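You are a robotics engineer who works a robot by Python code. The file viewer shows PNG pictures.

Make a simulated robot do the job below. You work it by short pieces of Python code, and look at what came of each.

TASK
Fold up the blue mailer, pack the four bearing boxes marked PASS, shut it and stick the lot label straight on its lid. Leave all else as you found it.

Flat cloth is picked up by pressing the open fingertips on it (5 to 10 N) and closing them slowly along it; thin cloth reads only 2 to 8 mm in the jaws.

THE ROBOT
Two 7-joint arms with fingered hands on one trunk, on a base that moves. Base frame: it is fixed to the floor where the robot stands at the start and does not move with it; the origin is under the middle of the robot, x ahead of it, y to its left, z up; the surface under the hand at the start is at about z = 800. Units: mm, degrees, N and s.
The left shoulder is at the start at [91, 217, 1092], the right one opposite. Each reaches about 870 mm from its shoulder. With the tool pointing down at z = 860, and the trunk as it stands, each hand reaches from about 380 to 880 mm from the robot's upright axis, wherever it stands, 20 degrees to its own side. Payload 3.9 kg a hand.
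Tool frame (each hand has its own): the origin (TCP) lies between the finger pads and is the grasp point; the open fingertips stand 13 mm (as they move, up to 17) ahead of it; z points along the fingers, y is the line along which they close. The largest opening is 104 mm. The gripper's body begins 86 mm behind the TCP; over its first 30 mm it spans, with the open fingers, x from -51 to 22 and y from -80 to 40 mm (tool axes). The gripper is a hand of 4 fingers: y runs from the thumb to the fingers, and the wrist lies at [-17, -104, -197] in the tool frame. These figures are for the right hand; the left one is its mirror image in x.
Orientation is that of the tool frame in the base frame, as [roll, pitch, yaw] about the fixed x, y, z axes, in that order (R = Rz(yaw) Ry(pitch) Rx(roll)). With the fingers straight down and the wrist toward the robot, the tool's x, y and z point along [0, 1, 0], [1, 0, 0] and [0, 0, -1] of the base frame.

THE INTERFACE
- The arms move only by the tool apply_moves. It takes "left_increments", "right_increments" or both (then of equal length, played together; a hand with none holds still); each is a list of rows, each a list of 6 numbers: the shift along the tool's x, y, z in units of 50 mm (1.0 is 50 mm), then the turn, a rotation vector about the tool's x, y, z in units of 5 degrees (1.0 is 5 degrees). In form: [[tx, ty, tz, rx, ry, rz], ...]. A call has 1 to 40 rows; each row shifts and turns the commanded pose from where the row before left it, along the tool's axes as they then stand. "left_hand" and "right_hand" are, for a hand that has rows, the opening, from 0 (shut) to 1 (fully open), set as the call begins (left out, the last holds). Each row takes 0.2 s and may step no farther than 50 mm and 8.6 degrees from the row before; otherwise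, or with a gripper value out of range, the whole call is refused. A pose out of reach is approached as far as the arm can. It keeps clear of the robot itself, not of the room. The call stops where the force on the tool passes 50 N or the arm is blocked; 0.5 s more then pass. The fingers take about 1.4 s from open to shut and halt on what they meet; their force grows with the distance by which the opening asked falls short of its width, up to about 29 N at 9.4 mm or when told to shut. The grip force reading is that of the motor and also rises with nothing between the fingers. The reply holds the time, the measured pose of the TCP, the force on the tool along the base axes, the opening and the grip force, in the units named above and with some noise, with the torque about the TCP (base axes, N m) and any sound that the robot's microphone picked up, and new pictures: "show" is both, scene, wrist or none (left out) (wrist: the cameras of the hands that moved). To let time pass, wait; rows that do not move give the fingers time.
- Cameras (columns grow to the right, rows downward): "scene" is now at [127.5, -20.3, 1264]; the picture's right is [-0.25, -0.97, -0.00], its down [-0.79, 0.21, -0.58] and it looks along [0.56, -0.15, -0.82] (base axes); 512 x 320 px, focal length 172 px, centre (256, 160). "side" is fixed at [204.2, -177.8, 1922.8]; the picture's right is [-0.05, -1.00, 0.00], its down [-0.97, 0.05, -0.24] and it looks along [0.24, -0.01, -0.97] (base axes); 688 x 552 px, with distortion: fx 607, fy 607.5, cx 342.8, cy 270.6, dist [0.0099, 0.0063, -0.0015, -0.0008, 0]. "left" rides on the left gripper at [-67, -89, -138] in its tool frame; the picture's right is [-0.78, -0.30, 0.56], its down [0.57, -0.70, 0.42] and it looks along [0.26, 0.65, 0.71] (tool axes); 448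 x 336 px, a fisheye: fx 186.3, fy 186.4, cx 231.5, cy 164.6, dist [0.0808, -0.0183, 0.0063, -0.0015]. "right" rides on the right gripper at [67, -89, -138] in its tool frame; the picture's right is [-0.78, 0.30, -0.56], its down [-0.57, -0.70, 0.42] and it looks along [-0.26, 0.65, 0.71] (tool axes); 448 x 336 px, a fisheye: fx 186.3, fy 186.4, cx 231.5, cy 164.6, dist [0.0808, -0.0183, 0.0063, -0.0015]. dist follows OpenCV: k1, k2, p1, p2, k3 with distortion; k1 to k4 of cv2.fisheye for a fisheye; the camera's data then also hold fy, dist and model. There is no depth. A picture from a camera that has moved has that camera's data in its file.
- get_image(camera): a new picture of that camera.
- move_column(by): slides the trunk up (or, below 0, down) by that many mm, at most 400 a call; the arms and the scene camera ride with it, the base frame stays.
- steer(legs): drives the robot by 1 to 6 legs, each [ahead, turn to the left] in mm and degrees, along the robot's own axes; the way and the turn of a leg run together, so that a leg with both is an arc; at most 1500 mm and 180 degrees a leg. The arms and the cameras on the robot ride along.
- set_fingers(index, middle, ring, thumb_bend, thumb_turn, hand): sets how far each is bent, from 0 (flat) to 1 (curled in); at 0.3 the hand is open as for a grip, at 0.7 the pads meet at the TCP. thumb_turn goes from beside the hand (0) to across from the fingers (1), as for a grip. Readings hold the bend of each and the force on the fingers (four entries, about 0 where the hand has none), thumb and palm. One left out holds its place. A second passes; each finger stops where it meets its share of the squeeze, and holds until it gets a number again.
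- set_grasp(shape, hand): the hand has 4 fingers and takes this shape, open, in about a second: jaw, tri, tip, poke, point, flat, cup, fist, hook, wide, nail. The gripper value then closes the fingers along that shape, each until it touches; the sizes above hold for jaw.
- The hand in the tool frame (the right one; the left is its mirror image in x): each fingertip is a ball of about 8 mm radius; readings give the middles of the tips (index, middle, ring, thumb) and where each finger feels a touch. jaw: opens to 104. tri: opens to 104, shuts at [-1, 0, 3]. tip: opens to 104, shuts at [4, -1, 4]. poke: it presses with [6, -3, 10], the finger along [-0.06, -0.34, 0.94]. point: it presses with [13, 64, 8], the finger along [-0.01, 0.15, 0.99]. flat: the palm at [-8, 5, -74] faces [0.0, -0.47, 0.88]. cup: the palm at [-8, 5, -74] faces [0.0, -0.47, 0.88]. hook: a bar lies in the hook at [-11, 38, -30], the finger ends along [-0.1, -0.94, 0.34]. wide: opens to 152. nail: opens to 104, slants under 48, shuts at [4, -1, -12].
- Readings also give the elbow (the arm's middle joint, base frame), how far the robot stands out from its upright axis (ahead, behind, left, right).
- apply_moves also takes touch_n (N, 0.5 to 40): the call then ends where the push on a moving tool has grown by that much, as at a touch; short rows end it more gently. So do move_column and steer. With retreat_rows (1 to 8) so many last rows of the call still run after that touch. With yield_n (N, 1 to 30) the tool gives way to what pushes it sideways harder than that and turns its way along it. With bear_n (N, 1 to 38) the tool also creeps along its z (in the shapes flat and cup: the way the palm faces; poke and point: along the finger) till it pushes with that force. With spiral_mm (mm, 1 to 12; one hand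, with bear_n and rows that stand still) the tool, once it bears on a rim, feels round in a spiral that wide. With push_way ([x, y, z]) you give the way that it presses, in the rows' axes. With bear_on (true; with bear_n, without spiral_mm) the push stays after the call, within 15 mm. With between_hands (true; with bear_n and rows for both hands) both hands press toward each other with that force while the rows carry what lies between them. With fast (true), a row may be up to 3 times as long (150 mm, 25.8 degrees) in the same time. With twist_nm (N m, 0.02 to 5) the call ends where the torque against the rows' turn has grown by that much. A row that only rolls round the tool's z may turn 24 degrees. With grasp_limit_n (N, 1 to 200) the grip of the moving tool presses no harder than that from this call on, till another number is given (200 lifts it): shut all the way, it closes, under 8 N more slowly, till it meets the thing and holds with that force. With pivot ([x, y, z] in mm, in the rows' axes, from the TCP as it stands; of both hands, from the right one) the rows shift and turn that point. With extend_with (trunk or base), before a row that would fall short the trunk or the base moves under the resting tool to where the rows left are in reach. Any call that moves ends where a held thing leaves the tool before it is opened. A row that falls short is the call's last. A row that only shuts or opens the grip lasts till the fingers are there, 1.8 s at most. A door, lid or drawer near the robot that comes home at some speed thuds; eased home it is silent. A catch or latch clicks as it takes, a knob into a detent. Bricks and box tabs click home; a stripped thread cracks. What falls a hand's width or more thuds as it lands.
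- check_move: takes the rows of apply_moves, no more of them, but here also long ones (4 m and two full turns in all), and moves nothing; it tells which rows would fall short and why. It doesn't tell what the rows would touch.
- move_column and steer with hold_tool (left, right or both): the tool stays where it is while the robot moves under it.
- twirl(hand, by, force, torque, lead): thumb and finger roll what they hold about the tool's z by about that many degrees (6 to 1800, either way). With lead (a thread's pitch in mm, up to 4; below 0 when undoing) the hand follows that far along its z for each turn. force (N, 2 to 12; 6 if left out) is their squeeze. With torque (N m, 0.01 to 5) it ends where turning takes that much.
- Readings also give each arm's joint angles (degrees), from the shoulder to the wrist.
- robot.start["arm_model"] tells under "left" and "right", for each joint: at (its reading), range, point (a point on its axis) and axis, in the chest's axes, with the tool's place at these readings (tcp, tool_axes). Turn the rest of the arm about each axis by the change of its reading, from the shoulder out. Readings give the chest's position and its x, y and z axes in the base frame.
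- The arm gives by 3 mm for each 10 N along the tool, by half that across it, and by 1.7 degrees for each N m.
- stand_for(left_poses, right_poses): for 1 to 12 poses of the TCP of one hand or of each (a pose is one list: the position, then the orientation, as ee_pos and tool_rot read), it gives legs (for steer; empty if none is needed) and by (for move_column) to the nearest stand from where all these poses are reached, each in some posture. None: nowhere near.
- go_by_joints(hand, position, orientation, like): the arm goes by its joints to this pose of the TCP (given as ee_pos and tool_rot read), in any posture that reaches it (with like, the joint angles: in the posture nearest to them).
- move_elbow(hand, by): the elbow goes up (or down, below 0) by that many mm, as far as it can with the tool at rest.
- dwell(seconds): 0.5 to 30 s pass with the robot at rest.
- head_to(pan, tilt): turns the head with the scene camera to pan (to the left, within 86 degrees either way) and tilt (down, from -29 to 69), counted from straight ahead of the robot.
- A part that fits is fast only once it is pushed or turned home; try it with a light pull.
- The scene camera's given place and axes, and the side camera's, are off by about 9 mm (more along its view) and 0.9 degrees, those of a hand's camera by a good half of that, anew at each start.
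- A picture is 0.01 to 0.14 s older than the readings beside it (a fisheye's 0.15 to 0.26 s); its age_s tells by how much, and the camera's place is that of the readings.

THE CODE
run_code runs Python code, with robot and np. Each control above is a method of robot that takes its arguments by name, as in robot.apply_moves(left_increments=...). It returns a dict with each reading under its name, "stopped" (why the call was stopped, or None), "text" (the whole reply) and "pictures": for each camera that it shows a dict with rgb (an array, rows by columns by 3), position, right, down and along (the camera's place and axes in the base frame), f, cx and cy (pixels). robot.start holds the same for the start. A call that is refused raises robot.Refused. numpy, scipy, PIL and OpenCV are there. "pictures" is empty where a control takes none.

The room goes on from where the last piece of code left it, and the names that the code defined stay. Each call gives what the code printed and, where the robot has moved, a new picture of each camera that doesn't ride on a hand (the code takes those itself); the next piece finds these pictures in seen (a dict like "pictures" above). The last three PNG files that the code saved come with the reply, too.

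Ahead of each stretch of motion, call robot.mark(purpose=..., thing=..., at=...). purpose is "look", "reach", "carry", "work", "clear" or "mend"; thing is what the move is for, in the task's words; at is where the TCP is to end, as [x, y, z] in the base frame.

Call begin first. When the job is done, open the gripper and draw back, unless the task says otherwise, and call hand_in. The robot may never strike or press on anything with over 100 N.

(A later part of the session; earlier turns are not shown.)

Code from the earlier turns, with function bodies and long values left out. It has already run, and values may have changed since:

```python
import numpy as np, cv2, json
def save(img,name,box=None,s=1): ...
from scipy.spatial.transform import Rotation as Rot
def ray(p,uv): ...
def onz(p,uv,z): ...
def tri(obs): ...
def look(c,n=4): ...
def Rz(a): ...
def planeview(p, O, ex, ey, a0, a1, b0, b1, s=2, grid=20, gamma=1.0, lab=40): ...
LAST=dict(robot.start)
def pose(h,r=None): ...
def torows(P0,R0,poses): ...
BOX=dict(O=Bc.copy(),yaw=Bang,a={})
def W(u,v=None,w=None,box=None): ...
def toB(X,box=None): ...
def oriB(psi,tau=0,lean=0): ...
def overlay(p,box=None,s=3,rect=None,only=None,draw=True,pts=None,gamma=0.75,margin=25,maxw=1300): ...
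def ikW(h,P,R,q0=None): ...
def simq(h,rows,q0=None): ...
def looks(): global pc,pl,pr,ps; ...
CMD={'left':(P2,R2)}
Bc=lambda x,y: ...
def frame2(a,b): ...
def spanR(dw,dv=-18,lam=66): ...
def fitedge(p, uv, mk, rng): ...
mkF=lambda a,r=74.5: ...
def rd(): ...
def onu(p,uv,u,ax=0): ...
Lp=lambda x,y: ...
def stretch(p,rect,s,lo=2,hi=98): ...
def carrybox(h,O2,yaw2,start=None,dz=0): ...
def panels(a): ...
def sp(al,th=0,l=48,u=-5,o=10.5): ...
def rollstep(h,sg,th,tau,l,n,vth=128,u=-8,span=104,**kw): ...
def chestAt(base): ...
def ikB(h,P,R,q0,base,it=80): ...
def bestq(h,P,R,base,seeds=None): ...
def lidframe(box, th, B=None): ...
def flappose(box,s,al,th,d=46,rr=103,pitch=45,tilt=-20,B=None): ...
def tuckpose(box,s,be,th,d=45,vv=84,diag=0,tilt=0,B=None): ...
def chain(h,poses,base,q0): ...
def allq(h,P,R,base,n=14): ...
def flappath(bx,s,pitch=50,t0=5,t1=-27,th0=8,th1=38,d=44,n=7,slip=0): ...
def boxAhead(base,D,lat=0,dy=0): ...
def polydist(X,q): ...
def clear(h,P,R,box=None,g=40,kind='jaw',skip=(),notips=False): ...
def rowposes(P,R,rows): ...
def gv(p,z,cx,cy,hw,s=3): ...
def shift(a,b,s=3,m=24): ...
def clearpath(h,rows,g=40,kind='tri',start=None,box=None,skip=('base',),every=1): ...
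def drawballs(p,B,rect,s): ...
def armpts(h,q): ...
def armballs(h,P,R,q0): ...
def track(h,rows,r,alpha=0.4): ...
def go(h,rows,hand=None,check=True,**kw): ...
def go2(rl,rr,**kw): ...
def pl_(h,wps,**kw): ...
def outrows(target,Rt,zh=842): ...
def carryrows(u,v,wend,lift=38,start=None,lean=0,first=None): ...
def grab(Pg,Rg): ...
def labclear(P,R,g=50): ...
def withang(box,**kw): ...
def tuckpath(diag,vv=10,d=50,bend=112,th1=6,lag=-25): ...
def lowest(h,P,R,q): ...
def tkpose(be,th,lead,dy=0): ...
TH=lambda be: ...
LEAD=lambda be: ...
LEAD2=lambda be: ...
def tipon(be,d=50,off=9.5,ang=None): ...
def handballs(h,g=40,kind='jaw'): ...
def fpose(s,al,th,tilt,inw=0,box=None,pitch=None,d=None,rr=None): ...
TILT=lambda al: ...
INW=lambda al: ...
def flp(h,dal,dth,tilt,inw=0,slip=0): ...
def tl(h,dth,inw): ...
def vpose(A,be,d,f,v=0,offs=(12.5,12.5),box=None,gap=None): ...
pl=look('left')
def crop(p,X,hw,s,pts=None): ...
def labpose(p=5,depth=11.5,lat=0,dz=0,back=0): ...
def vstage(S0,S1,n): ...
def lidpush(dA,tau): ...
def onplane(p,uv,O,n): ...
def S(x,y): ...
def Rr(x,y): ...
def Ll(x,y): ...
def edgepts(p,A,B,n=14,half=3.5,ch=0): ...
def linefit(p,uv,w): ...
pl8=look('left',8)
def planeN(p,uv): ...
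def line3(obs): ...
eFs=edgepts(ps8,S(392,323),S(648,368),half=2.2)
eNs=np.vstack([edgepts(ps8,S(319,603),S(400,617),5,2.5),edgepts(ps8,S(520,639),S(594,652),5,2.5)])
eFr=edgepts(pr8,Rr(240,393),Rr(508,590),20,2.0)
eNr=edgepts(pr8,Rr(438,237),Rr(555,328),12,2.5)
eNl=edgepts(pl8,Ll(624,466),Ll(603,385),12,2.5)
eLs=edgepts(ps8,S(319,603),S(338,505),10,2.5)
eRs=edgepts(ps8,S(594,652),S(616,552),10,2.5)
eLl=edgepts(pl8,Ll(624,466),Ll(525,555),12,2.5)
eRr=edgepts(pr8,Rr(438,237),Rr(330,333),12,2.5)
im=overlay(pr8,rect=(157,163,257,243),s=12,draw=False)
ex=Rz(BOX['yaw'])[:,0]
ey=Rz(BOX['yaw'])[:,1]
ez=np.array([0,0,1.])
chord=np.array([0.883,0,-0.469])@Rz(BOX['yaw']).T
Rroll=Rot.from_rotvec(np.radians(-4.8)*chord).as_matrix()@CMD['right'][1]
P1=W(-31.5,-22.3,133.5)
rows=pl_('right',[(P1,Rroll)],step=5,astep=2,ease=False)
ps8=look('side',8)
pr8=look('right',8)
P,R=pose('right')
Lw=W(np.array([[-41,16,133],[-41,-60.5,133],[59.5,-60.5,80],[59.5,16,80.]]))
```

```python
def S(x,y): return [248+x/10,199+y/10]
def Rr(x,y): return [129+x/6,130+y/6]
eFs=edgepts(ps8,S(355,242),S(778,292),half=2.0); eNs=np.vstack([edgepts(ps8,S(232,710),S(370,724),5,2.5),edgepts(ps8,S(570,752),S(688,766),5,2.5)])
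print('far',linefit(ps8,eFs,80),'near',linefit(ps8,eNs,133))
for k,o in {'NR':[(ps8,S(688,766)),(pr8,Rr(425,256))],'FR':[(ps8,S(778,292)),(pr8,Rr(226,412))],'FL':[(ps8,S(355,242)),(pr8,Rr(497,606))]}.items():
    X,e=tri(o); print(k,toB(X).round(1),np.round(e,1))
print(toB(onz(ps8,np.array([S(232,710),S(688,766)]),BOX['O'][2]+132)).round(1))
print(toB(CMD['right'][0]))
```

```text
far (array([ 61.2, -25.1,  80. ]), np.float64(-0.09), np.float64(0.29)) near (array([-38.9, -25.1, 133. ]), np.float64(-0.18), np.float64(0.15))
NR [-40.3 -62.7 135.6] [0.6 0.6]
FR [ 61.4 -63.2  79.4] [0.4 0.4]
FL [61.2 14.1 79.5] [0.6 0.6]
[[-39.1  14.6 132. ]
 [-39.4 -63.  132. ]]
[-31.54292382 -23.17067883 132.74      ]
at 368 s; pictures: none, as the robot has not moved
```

```python
Pc,Rc=CMD['right']
def pit(dp): return Rot.from_rotvec(np.radians(dp)*ey).as_matrix()@Rc
wps=[(W(-32.3,-21.5,128.5),pit(0)),(W(-34.8,-21.3,121),pit(3.5)),(W(-36.5,-21.3,114),pit(8))]
rows=pl_('right',wps,step=4.5,astep=2.5,ease=False)
for p_,r_ in rowposes(Pc,Rc,rows): print(toB(p_).round(1),clear('right',p_,r_,g=0,kind='tri'),clear('right',p_,r_,g=12,kind='tri'))
robot.mark(purpose='carry',thing='lot label',at=[float(x) for x in wps[-1][0].round()])
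r=go('right',rows,touch_n=2.5)
looks(); ps8=look('side',8); pr8=look('right',8)
P,R=pose('right'); print(toB(P).round(1))
Lw=W(np.array([[-44,15.5,117],[-44,-61,117],[61,-61,75],[61,15.5,75.]]))
save(crop(pr8,Lw.mean(0),80,6,Lw),'a.png'); save(crop(pl,Lw.mean(0),110,4.5,Lw),'b.png'); save(crop(ps8,Lw.mean(0),50,10,Lw),'c.png')
```

```text
[-32.2 -21.7 129. ] (11.9, 'F', [-11.0, 47.0, -35.0]) (11.0, 'F', [-11.0, 49.0, -36.0])
[-33.4 -21.4 125.1] (10.1, 'F', [-11.0, 47.0, -35.0]) (9.5, 'F', [-11.0, 49.0, -36.0])
[-34.8 -21.3 121.1] (8.9, 'F', [-11.0, 47.0, -35.0]) (8.6, 'F', [-11.0, 49.0, -36.0])
[-35.6 -21.3 117.6] (8.6, 'F', [-11.0, 47.0, -35.0]) (7.7, 'F', [-11.0, 40.0, -26.0])
[-36.5 -21.3 114. ] (8.0, 'F', [-11.0, 37.0, -26.0]) (6.0, 'F', [-11.0, 40.0, -26.0])
t=369.4 stopped=None
right pos [452.6, -103.5, 917.2] rot [-120.4, -4.0, -96.9] F [0.0, -0.2, 0.6] T [0.02, 0.05, 0.01] gap 0.0 grip 13.6 ff [6.3, 5.7, 0.1, 0.0, 12.4, 0.0] q [77, 36, -67, 109, 62, -95, -100]
right_touch: [[7.9, 1.7, 3.0], [-11.7, 0.0, 3.2], None, [0.2, 0.2, 3.2]]
right joints allow a turn about the tool's z of: [150.0, -150.0]
[-36.6 -21.3 114.9]
at 369 s; pictures: scene, side, a.png, b.png, c.png
```

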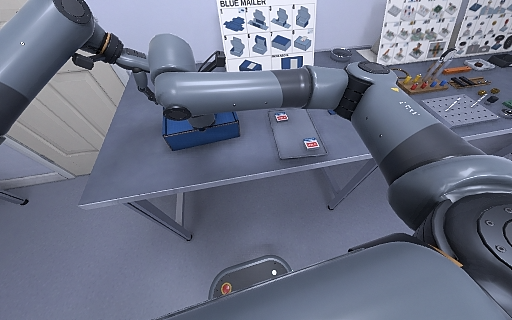

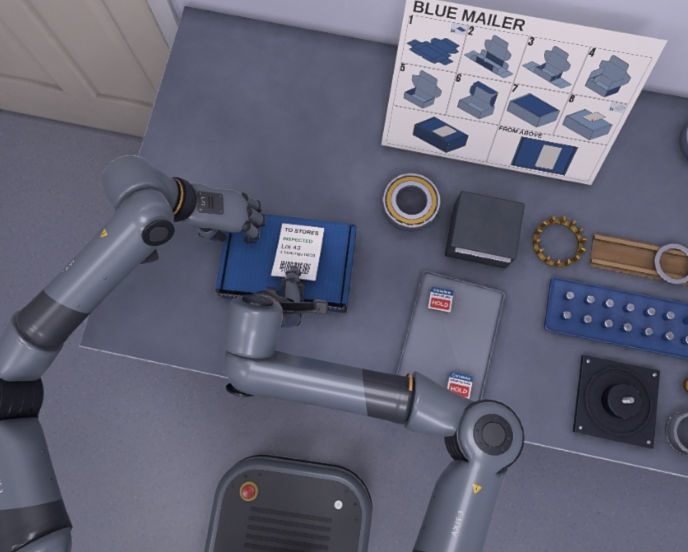

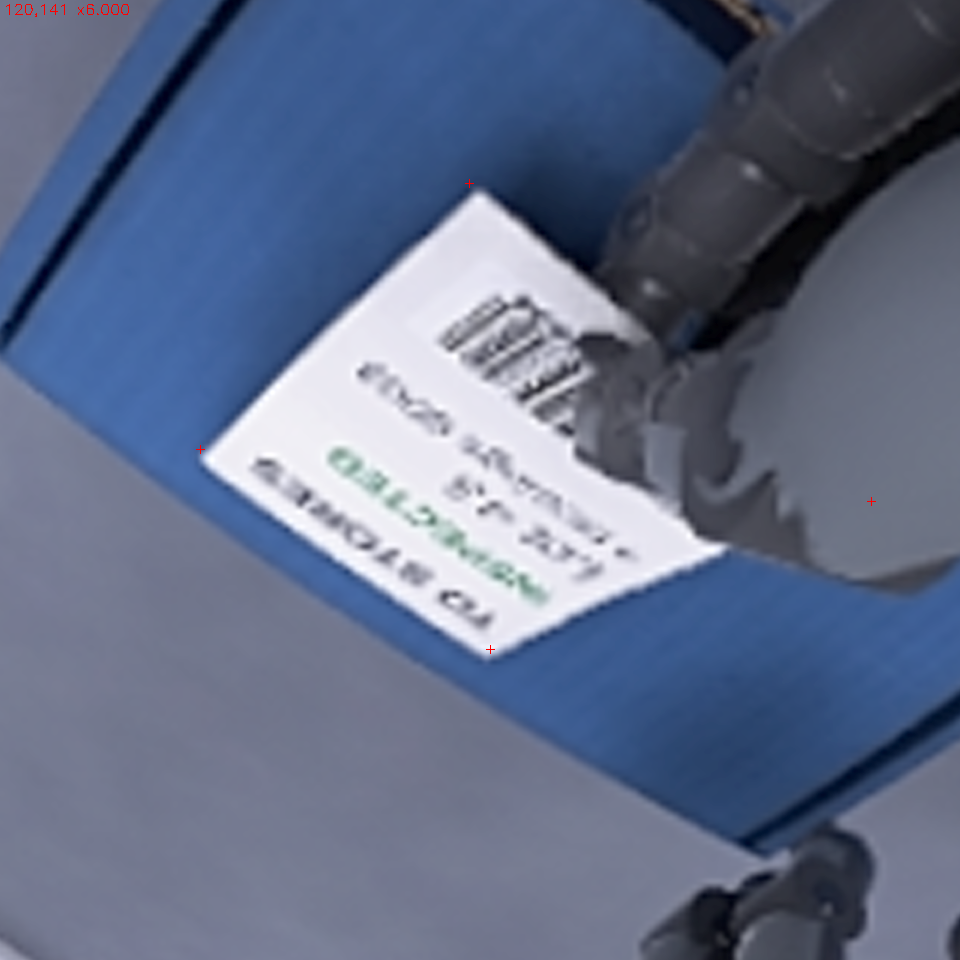

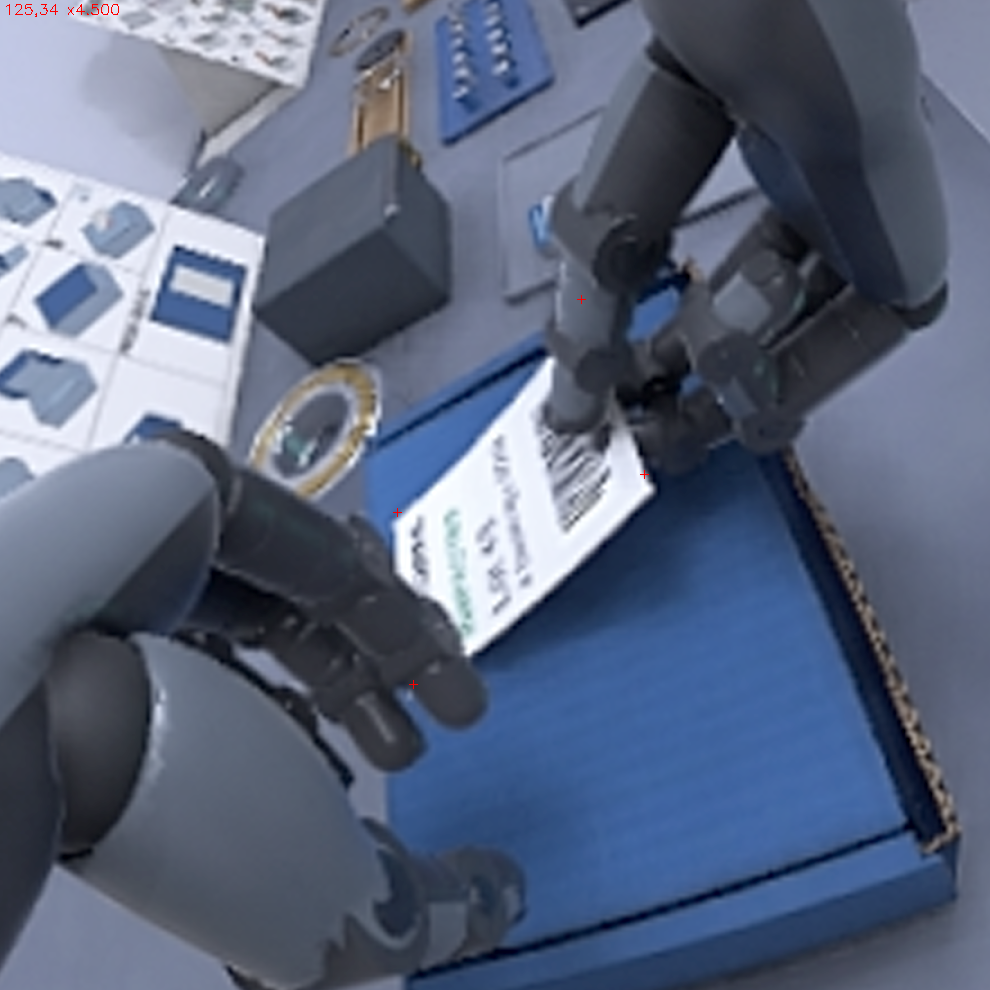

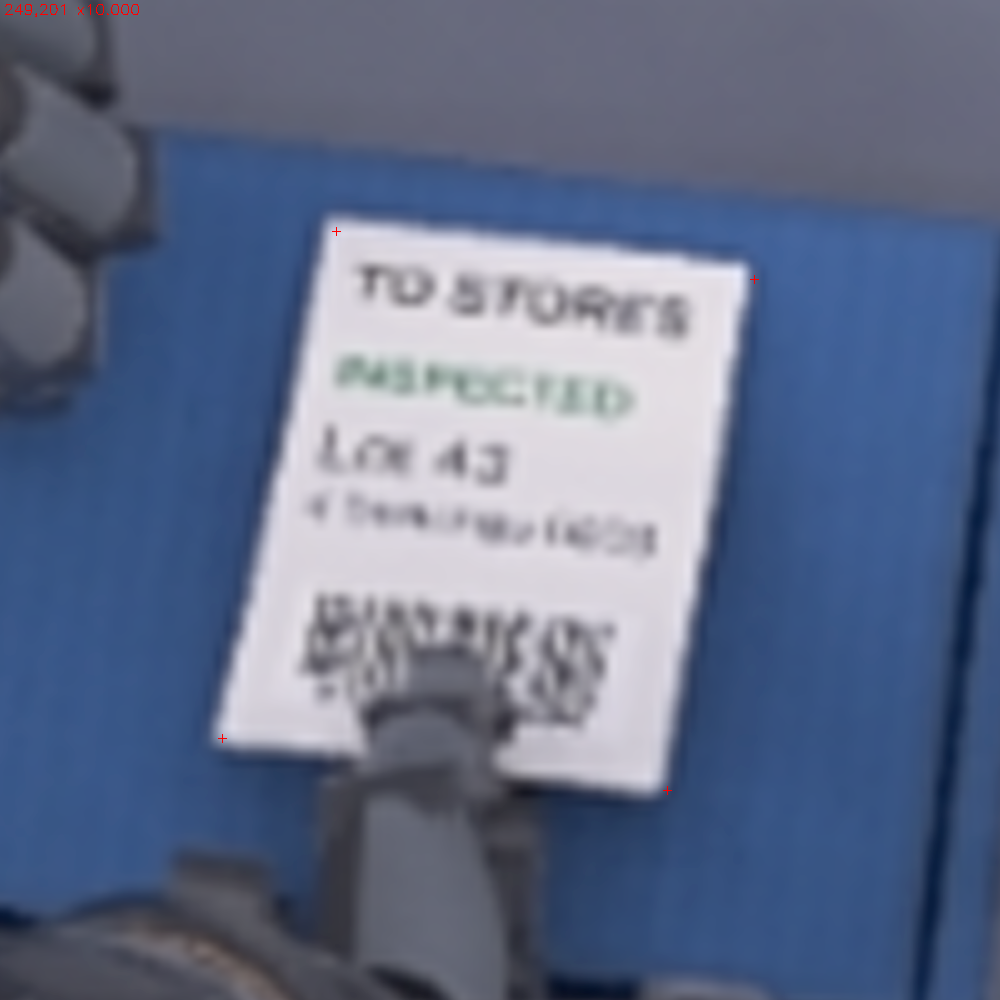

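```python
print(LAST['left_fingertips'], toB(CMD['left'][0]))
RL=oriB(-90,2.5)
wps=[(W(36,20,128),oriB(-86,1.5)),(W(44,-22,116),RL),(W(44,-22,101),RL)]
rows=pl_('left',wps,step=22,blend=14)
print(len(rows),simq('left',rows))
Pr_,Rr_=pose('right'); Br=handballs('right',0,'tri'); Xr=Pr_+Br[:,:3]@Rr_.T
def hh(Pl_,Rl_,g=26):
    Bl=handballs('left',g,'jaw'); Xl=Pl_+Bl[:,:3]@Rl_.T
    D=np.linalg.norm(Xl[:,None]-Xr[None],axis=2)-Bl[:,3][:,None]-Br[:,3][None]; i,j=np.unravel_index(D.argmin(),D.shape); return round(D.min()),Bl[i,:3].round().tolist(),Br[j,:3].round().tolist()
for p_,r_ in rowposes(*CMD['left'],rows): print(toB(p_).round(),hh(p_,r_))
print(hh(W(44,-22,87),RL))
rows2=torows(wps[-1][0],RL,[(W(44,-22,w),RL) for w in (97,93,90,87,85)])
print(robot.check_move(left_increments=rows+rows2)['text'][:400])
```

```text
[[-8.6, 21.7, 4.5], [10.9, 21.2, 4.3], [30.8, 21.2, 1.9], [-0.8, -23.0, 3.1]] [ 13.662957    84.61987248 139.4       ]
8 ([(38, 0), (38, 0), (37, 0), (37, 0), (36, 0), (36, 0), (36, 0), (36, 0)], array([ 75.,  31., -46.,  62.,  99., -79., -48.]))
[ 16.  78. 138.] (55, [-12.0, 51.0, -37.0], [0.0, -34.0, -30.0])
[ 21.  64. 136.] (50, [-12.0, 51.0, -37.0], [0.0, -34.0, -30.0])
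[ 27.  45. 132.] (47, [-11.0, 44.0, -27.0], [0.0, -25.0, -19.0])
[ 34.  26. 129.] (45, [-9.0, 28.0, -7.0], [0.0, -8.0, 2.0])
[ 38.   7. 124.] (45, [-9.0, 28.0, -7.0], [0.0, -8.0, 2.0])
[ 42. -12. 119.] (49, [-8.0, 21.0, 3.0], [0.0, -8.0, 2.0])
[ 44. -22. 108.] (53, [-67.0, -89.0, -138.0], [-36.0, -65.0, -101.0])
[ 44. -22. 101.] (52, [-67.0, -89.0, -138.0], [-36.0, -65.0, -101.0])
(50, [-67.0, -89.0, -138.0], [-36.0, -65.0, -101.0])
every row is in reach
left fingertips at the last pose, as now bent (base frame): [[520.0, -136.0, 882.0], [539.0, -140.0, 882.0], [559.0, -143.0, 885.0], [536.0, -94.0, 881.0]]
at 369 s; pictures: scene, side
```

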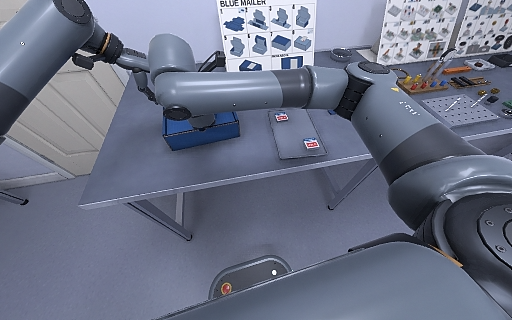

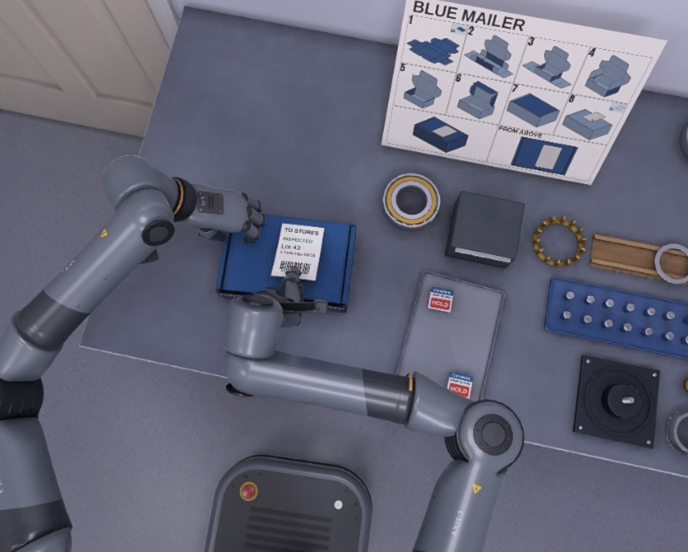

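```python
Pt=W(44,-22,87)
robot.mark(purpose='reach',thing='lot label',at=[float(x) for x in W(44,-22,101).round()])
r=go('left',rows,quiet=True)
robot.mark(purpose='work',thing='lot label',at=[float(x) for x in Pt.round()])
rows2=torows(*CMD['left'],[(W(44,-22,w),RL) for w in (97,93,90,88,86,84)])
r=go('left',rows2,check=False,touch_n=3.0)
print(toB(pose('left')[0]).round(1), r['right_wrist_force'], r['right_finger forces'])
looks(); ps8=look('side',8); pr8=look('right',8)
save(crop(pr8,Lw.mean(0),80,6,Lw),'a.png'); save(crop(pl,Lw.mean(0),110,4.5,Lw),'b.png'); save(crop(ps8,Lw.mean(0),50,10,Lw),'c.png')
```

```text
t=372.9 stopped=stopped in row 5 (left hand): the force on the tool changed by as much as was asked; the commanded pose now lies on the row's line, as far along as the tool got
left pos [531.0, -116.4, 891.7] rot [177.4, 0.4, -9.8] F [-1.0, -0.3, 1.0] T [0.0, -0.02, 0.02] gap 27.4 grip 0.1 ff [0.1, 0.1, 0.0, 0.1, 1.0, 0.0] q [74, 30, -46, 62, 99, -78, -49]
left_touch: [None, None, None, [-4.0, -26.5, 12.9]]
right_touch: [[7.1, 2.3, 2.6], [-10.9, 0.1, 3.1], None, [0.0, 0.7, 2.4]]
left joints allow a turn about the tool's z of: [20.0, -50.0]
stopped in row 5 (left hand): the force on the tool changed by as much as was asked; the commanded pose now lies on the row's line, as far along as the tool got
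[ 42.8 -20.5  89.4] [-0.3, -0.4, 0.2] [6.5, 5.5, 0.1, 0.0, 12.2, 0.1]
at 373 s; pictures: scene, side, a.png, b.png, c.png
```

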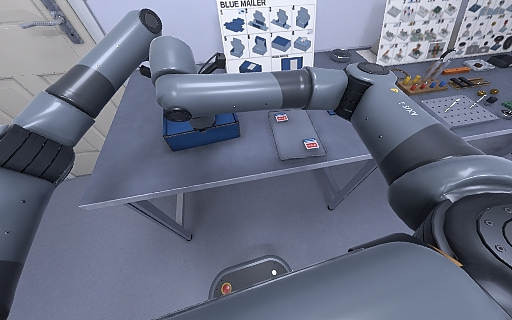

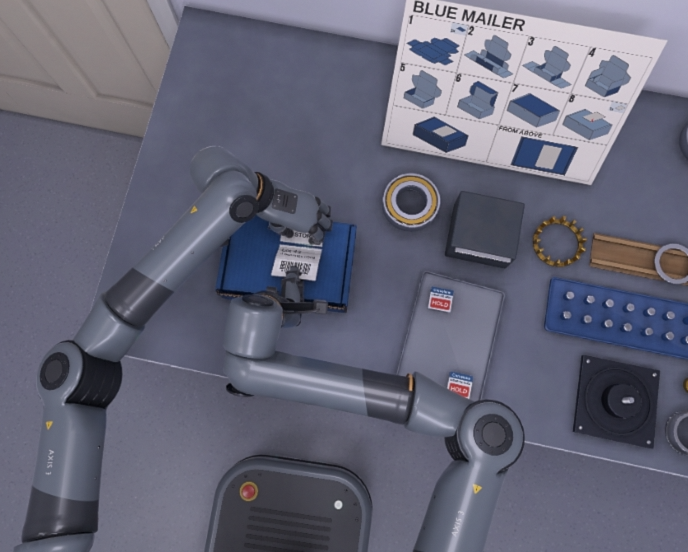

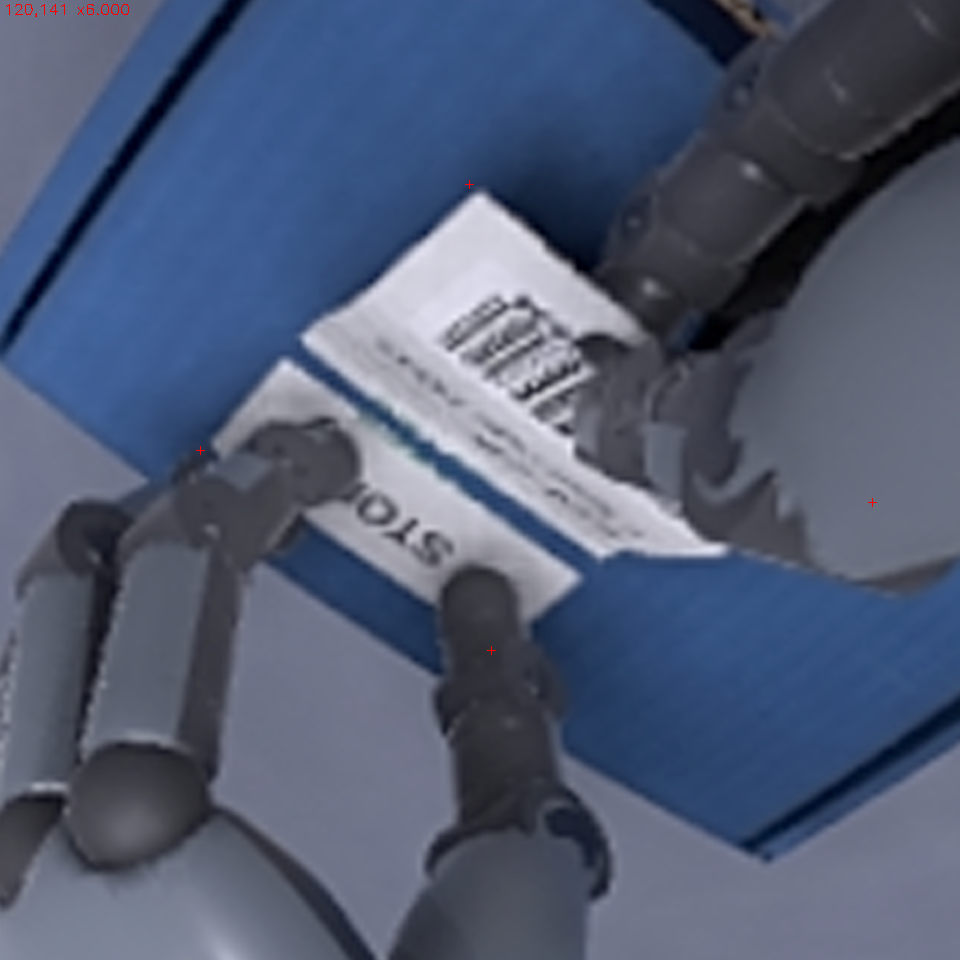

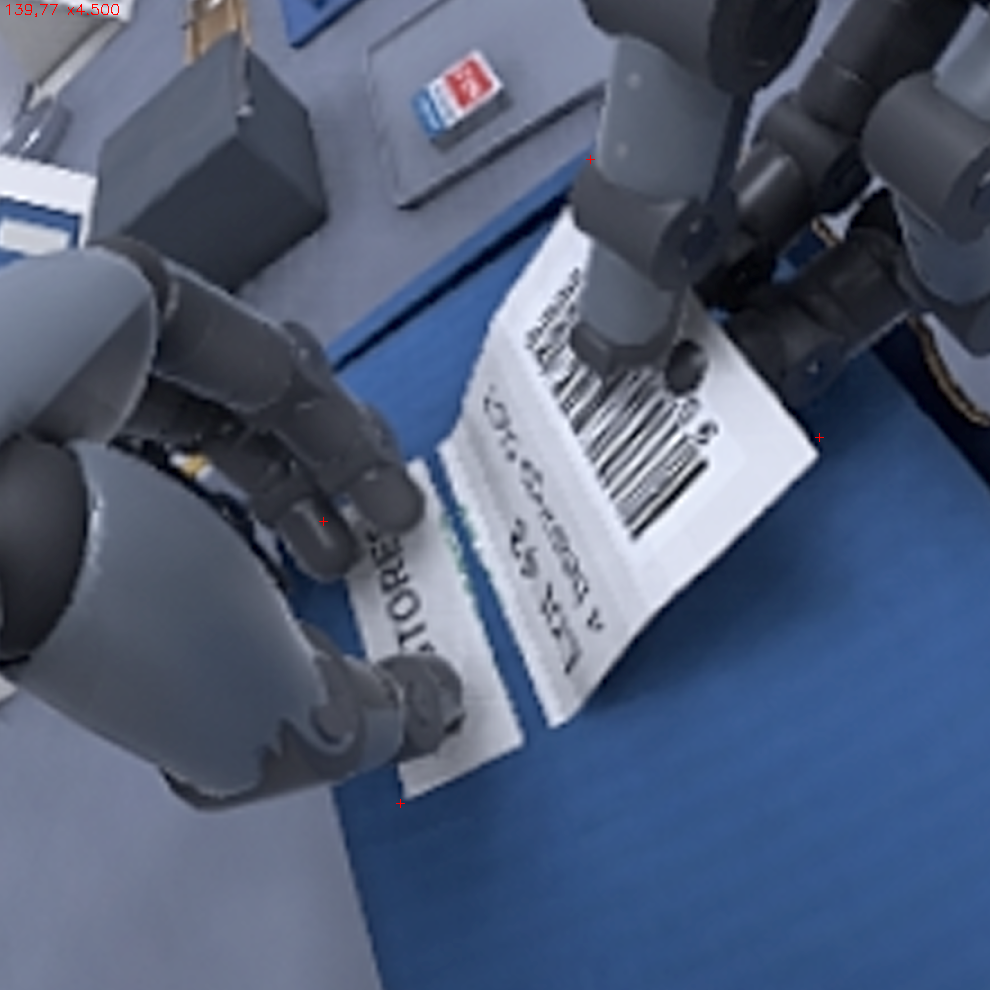

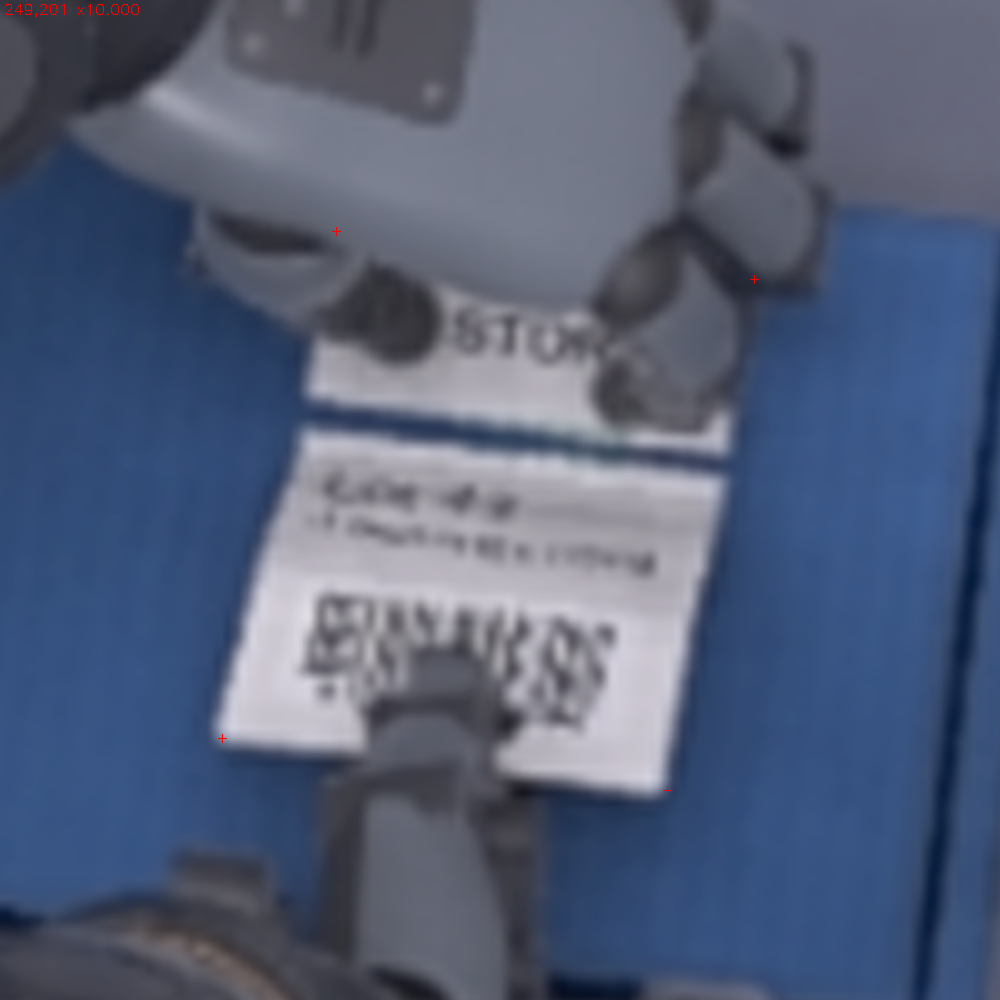

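```python
pl8=look('left',8)
save(planeview(pl8,W(0,0,74.8),ex,ey,-20,90,-80,40,s=8,grid=10,lab=10),'a.png')
save(planeview(pr8,W(0,0,74.8),ex,ey,-20,90,-80,40,s=8,grid=10,lab=10),'b.png')
def S(x,y): return [249+x/10,201+y/10]
print(linefit(ps8,edgepts(ps8,S(303,400),S(730,455),14,1.3),74.5))
```

```text
(array([ 28.7, -22. ,  74.5]), np.float64(-1.1), np.float64(0.33))
at 373 s; pictures: a.png, b.png
```

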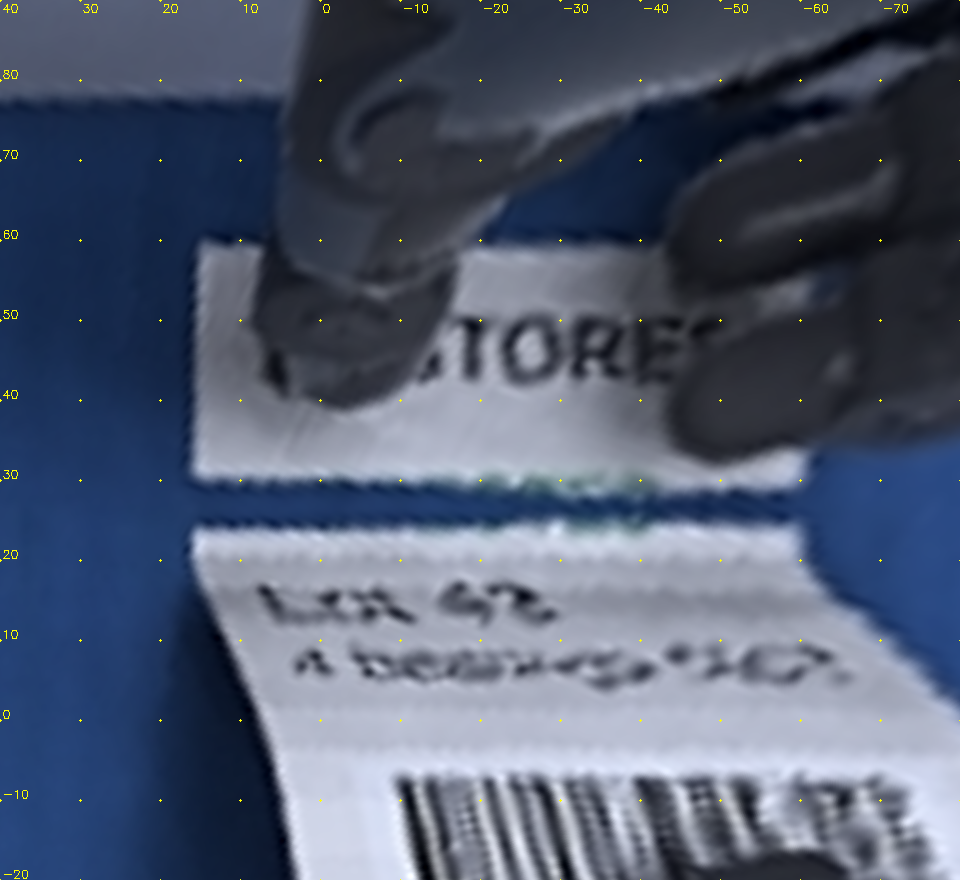

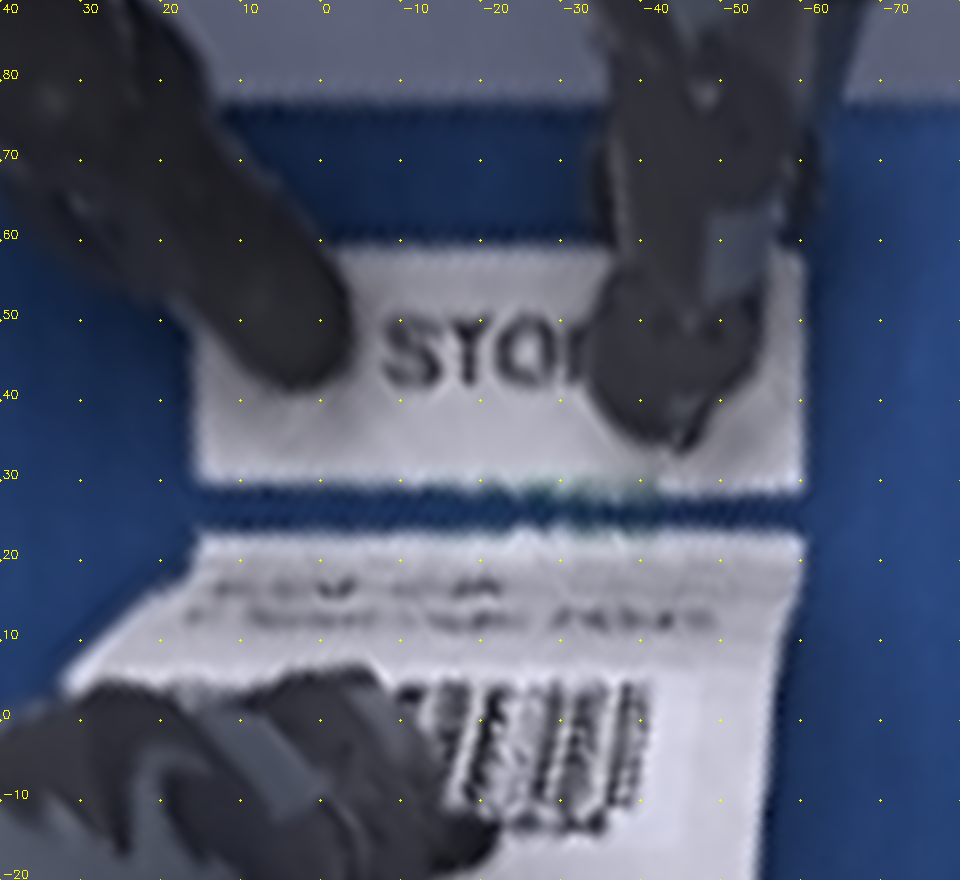

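```python
robot.mark(purpose='work',thing='lot label',at=[float(x) for x in W(43,-21,86).round()])
r=go('left',[[0]*6]*3,check=False,bear_n=8,bear_on=True)
print(toB(pose('left')[0]).round(1))
Pc,Rc=CMD['right']
wps=[(Pc-ex*14+ez*0.5,Rc),(Pc-ex*36+ez*3,Rc)]
rows=[[0]*6]+pl_('right',wps,step=9,ease=False)
robot.mark(purpose='clear',thing='lot label',at=[float(x) for x in wps[-1][0].round()])
r=go('right',rows,0.13)
print(r['left_wrist_force'],r['left_finger forces'])
looks(); ps8=look('side',8); pr8=look('right',8); pl8=look('left',8)
Lw=W(np.array([[-55,16,73],[-55,-60.5,73],[59,-60.5,75],[59,16,75.]]))
save(crop(pr8,Lw.mean(0),80,6,Lw),'a.png'); save(crop(pl8,Lw.mean(0),110,4.5,Lw),'b.png'); save(crop(ps8,Lw.mean(0),50,10,Lw),'c.png')
```

```text
t=373.6 stopped=None
left pos [531.0, -116.3, 891.5] rot [177.6, 0.3, -9.8] F [0.5, 1.1, 7.3] T [0.15, -0.02, 0.02] gap 27.3 grip 0.0 ff [0.0, 0.1, 0.0, 0.1, 7.2, 0.0] q [74, 30, -46, 62, 99, -78, -50]
left_mean force: [-0.18, 1.27, 4.73]
left_still pressing with: 8
left_touch: [None, None, None, [-3.3, -27.0, 13.3]]
right_mean force: [0.9, -0.34, -0.56]
right_touch: [[8.1, 2.2, 3.3], [-11.0, 0.2, 3.1], None, [-0.1, 2.2, 4.1]]
left joints allow a turn about the tool's z of: [20.0, -40.0]
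[ 42.8 -20.4  89.2]
t=376.9 stopped=None
right pos [417.2, -96.5, 918.9] rot [-120.3, -3.9, -96.9] F [-0.7, -0.1, -0.4] T [0.0, 0.02, 0.01] gap 12.5 grip 0.0 ff [0.6, 0.1, 0.1, 0.0, 0.0, 0.0] q [76, 38, -67, 116, 62, -98, -95]
left_still pressing with: 8
left_touch: [None, None, None, [-3.8, -24.8, 12.7]]
right_touch: [[9.0, 7.9, 3.6], None, None, None]
right joints allow a turn about the tool's z of: [150.0, -150.0]
[0.0, -0.5, 7.9] [0.0, 0.1, 0.0, 0.0, 8.1, 0.1]
at 377 s; pictures: scene, side, a.png, b.png, c.png
```

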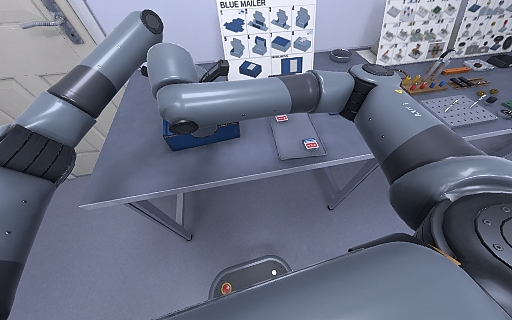

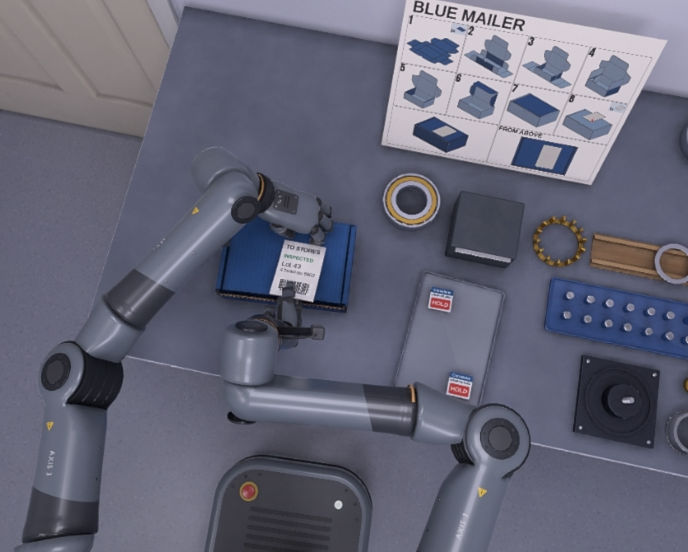

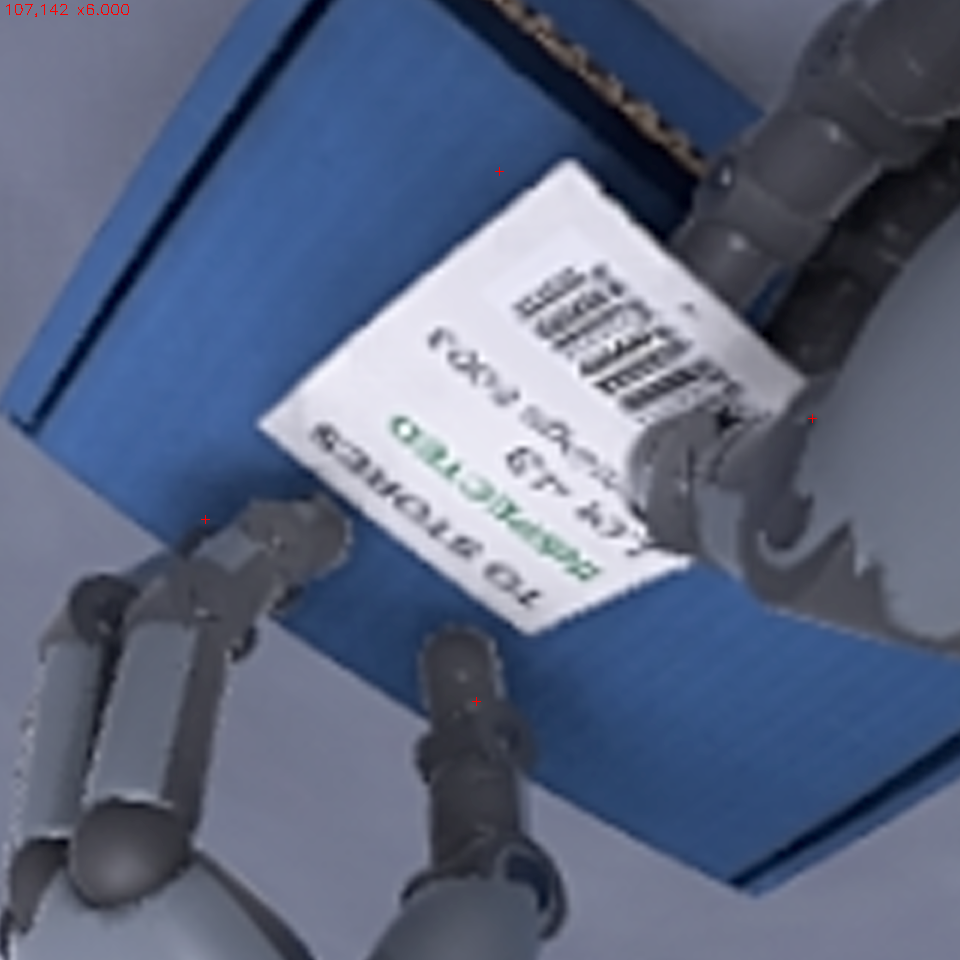

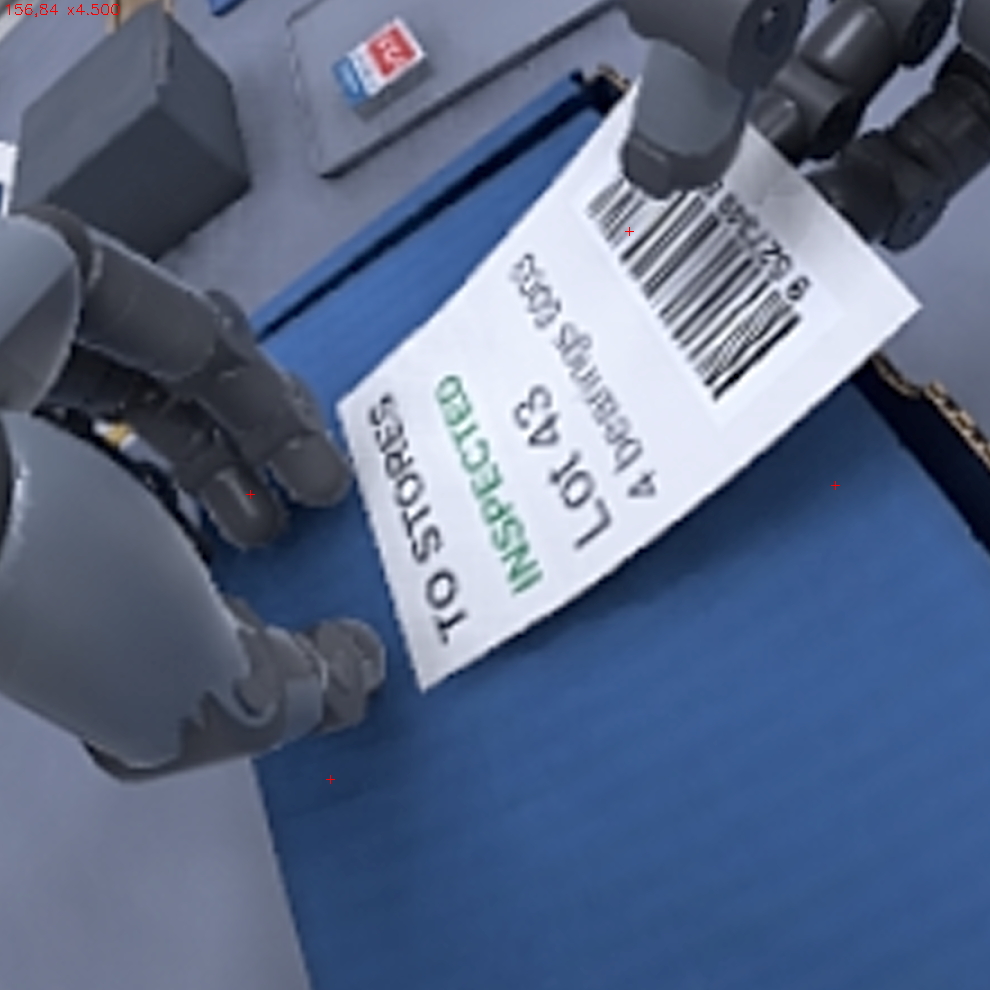

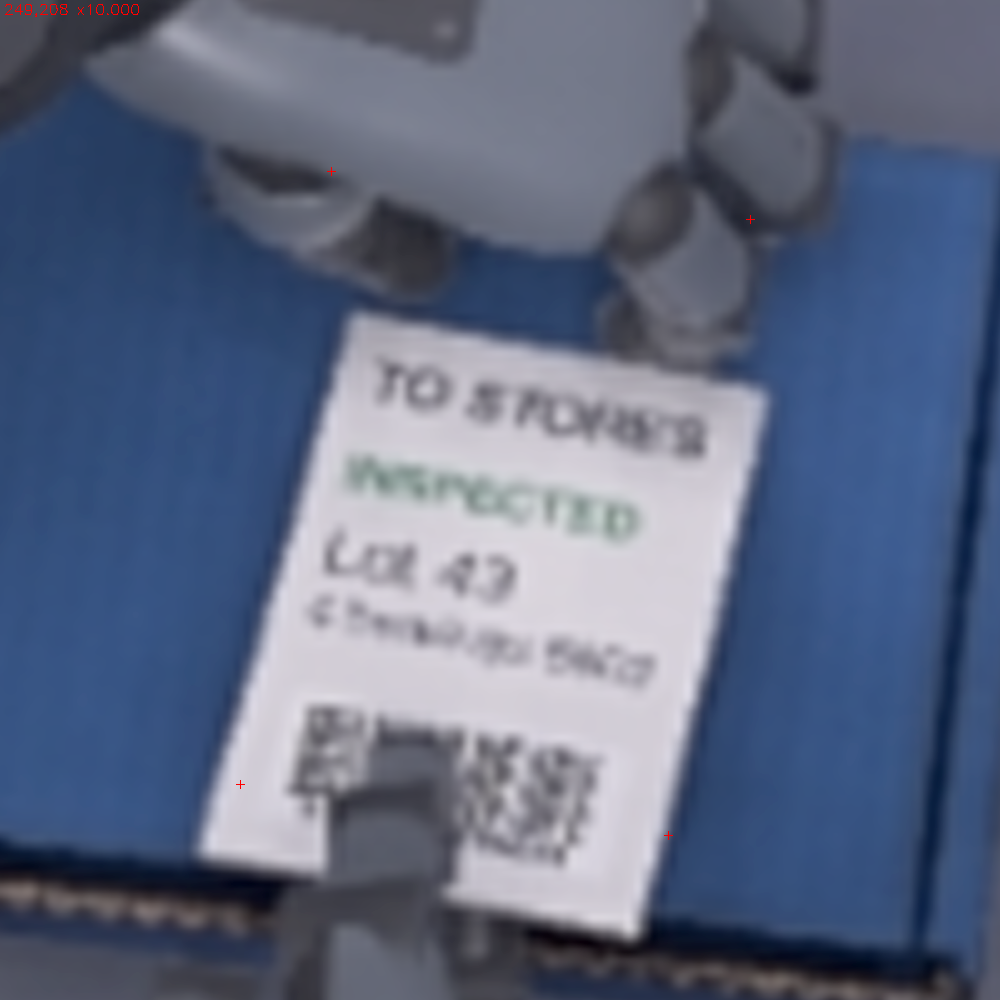

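```python
for i in range(3):
    g=robot.get_image(camera='right')
    print({k:g.get(k) for k in ('time','right_finger forces','right_touch','right_fingertips','left_finger forces','left_touch','left_ee_pos','left_wrist_force','right_wrist_force','left_still pressing with')})
print(r['text'])
Pn=pose('right')[0]
save(crop(pl8,Pn,42,12,[Pn]),'a.png'); save(crop(pr8,Pn,40,12,[Pn]),'b.png')
save(planeview(ps8,W(0,0,74),ex,ey,-100,100,-130,130,s=4.5,grid=20,lab=20),'c.png')
```

```text
{'time': None, 'right_finger forces': None, 'right_touch': None, 'right_fingertips': None, 'left_finger forces': None, 'left_touch': None, 'left_ee_pos': None, 'left_wrist_force': None, 'right_wrist_force': None, 'left_still pressing with': None}
{'time': None, 'right_finger forces': None, 'right_touch': None, 'right_fingertips': None, 'left_finger forces': None, 'left_touch': None, 'left_ee_pos': None, 'left_wrist_force': None, 'right_wrist_force': None, 'left_still pressing with': None}
{'time': None, 'right_finger forces': None, 'right_touch': None, 'right_fingertips': None, 'left_finger forces': None, 'left_touch': None, 'left_ee_pos': None, 'left_wrist_force': None, 'right_wrist_force': None, 'left_still pressing with': None}
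time: 376.9
left_ee_pos: [531.2, -120.1, 890.9]
left_tool_rot: [177.6, 0.2, -9.8]
left_wrist_force: [0.0, -0.5, 7.9]
left_still pressing with: 8
left_torque: [0.18, 0.0, -0.01]
left_finger_gap: 27.9
left_grip_force: 0.0
left_shape: jaw
left_bend: [0.6, 0.6, 0.6, 0.59, 1.0]
left_finger forces: [0.0, 0.1, 0.0, 0.0, 8.1, 0.1]
left_fingertips: [[-8.6, 21.7, 4.5], [10.9, 21.2, 4.3], [30.8, 21.2, 1.9], [0.5, -21.3, 2.6]]
left_touch: [-, -, -, [-3.8, -24.8, 12.7]]
left_joint angles: [73.6, 30.2, -46.5, 61.4, 98.7, -77.8, -49.5]
left_elbow: [288.4, 195.1, 1041.4]
right_ee_pos: [417.2, -96.5, 918.9]
right_tool_rot: [-120.3, -3.9, -96.9]
right_wrist_force: [-0.7, -0.1, -0.4]
right_torque: [0.0, 0.02, 0.01]
right_finger_gap: 12.5
right_grip_force: 0.0
right_shape: tri
right_bend: [0.64, 0.65, 0.95, 0.65, 1.0]
right_finger forces: [0.6, 0.1, 0.1, 0.0, 0.0, 0.0]
right_fingertips: [[8.7, 15.0, 4.8], [-11.2, 15.1, 3.1], [-30.7, -6.7, -54.1], [0.2, -14.8, 2.3]]
right_touch: [[9.0, 7.9, 3.6], -, -, -]
right_joint angles: [76.1, 37.5, -66.8, 116.5, 62.1, -97.5, -94.7]
right_elbow: [172.3, -378.4, 1054.5]
right joints allow a turn about the tool's z of: [150.0, -150.0]
trunk travel left (down, up): [-526.0, 414.0]
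robot x, y, heading: [-130.5, -6.3, -10.6]
stands out: [734.0, 244.0, 359.0, 365.0]
chest position: [-130.2, -6.4, 1074.2]
chest axes: [[0.9821, -0.1882, 0.0009], [0.1882, 0.9821, 0.0002], [-0.001, 0.0, 1.0]]
head pan, tilt: [-14.7, 54.6]
at 377 s; pictures: a.png, b.png, c.png
```

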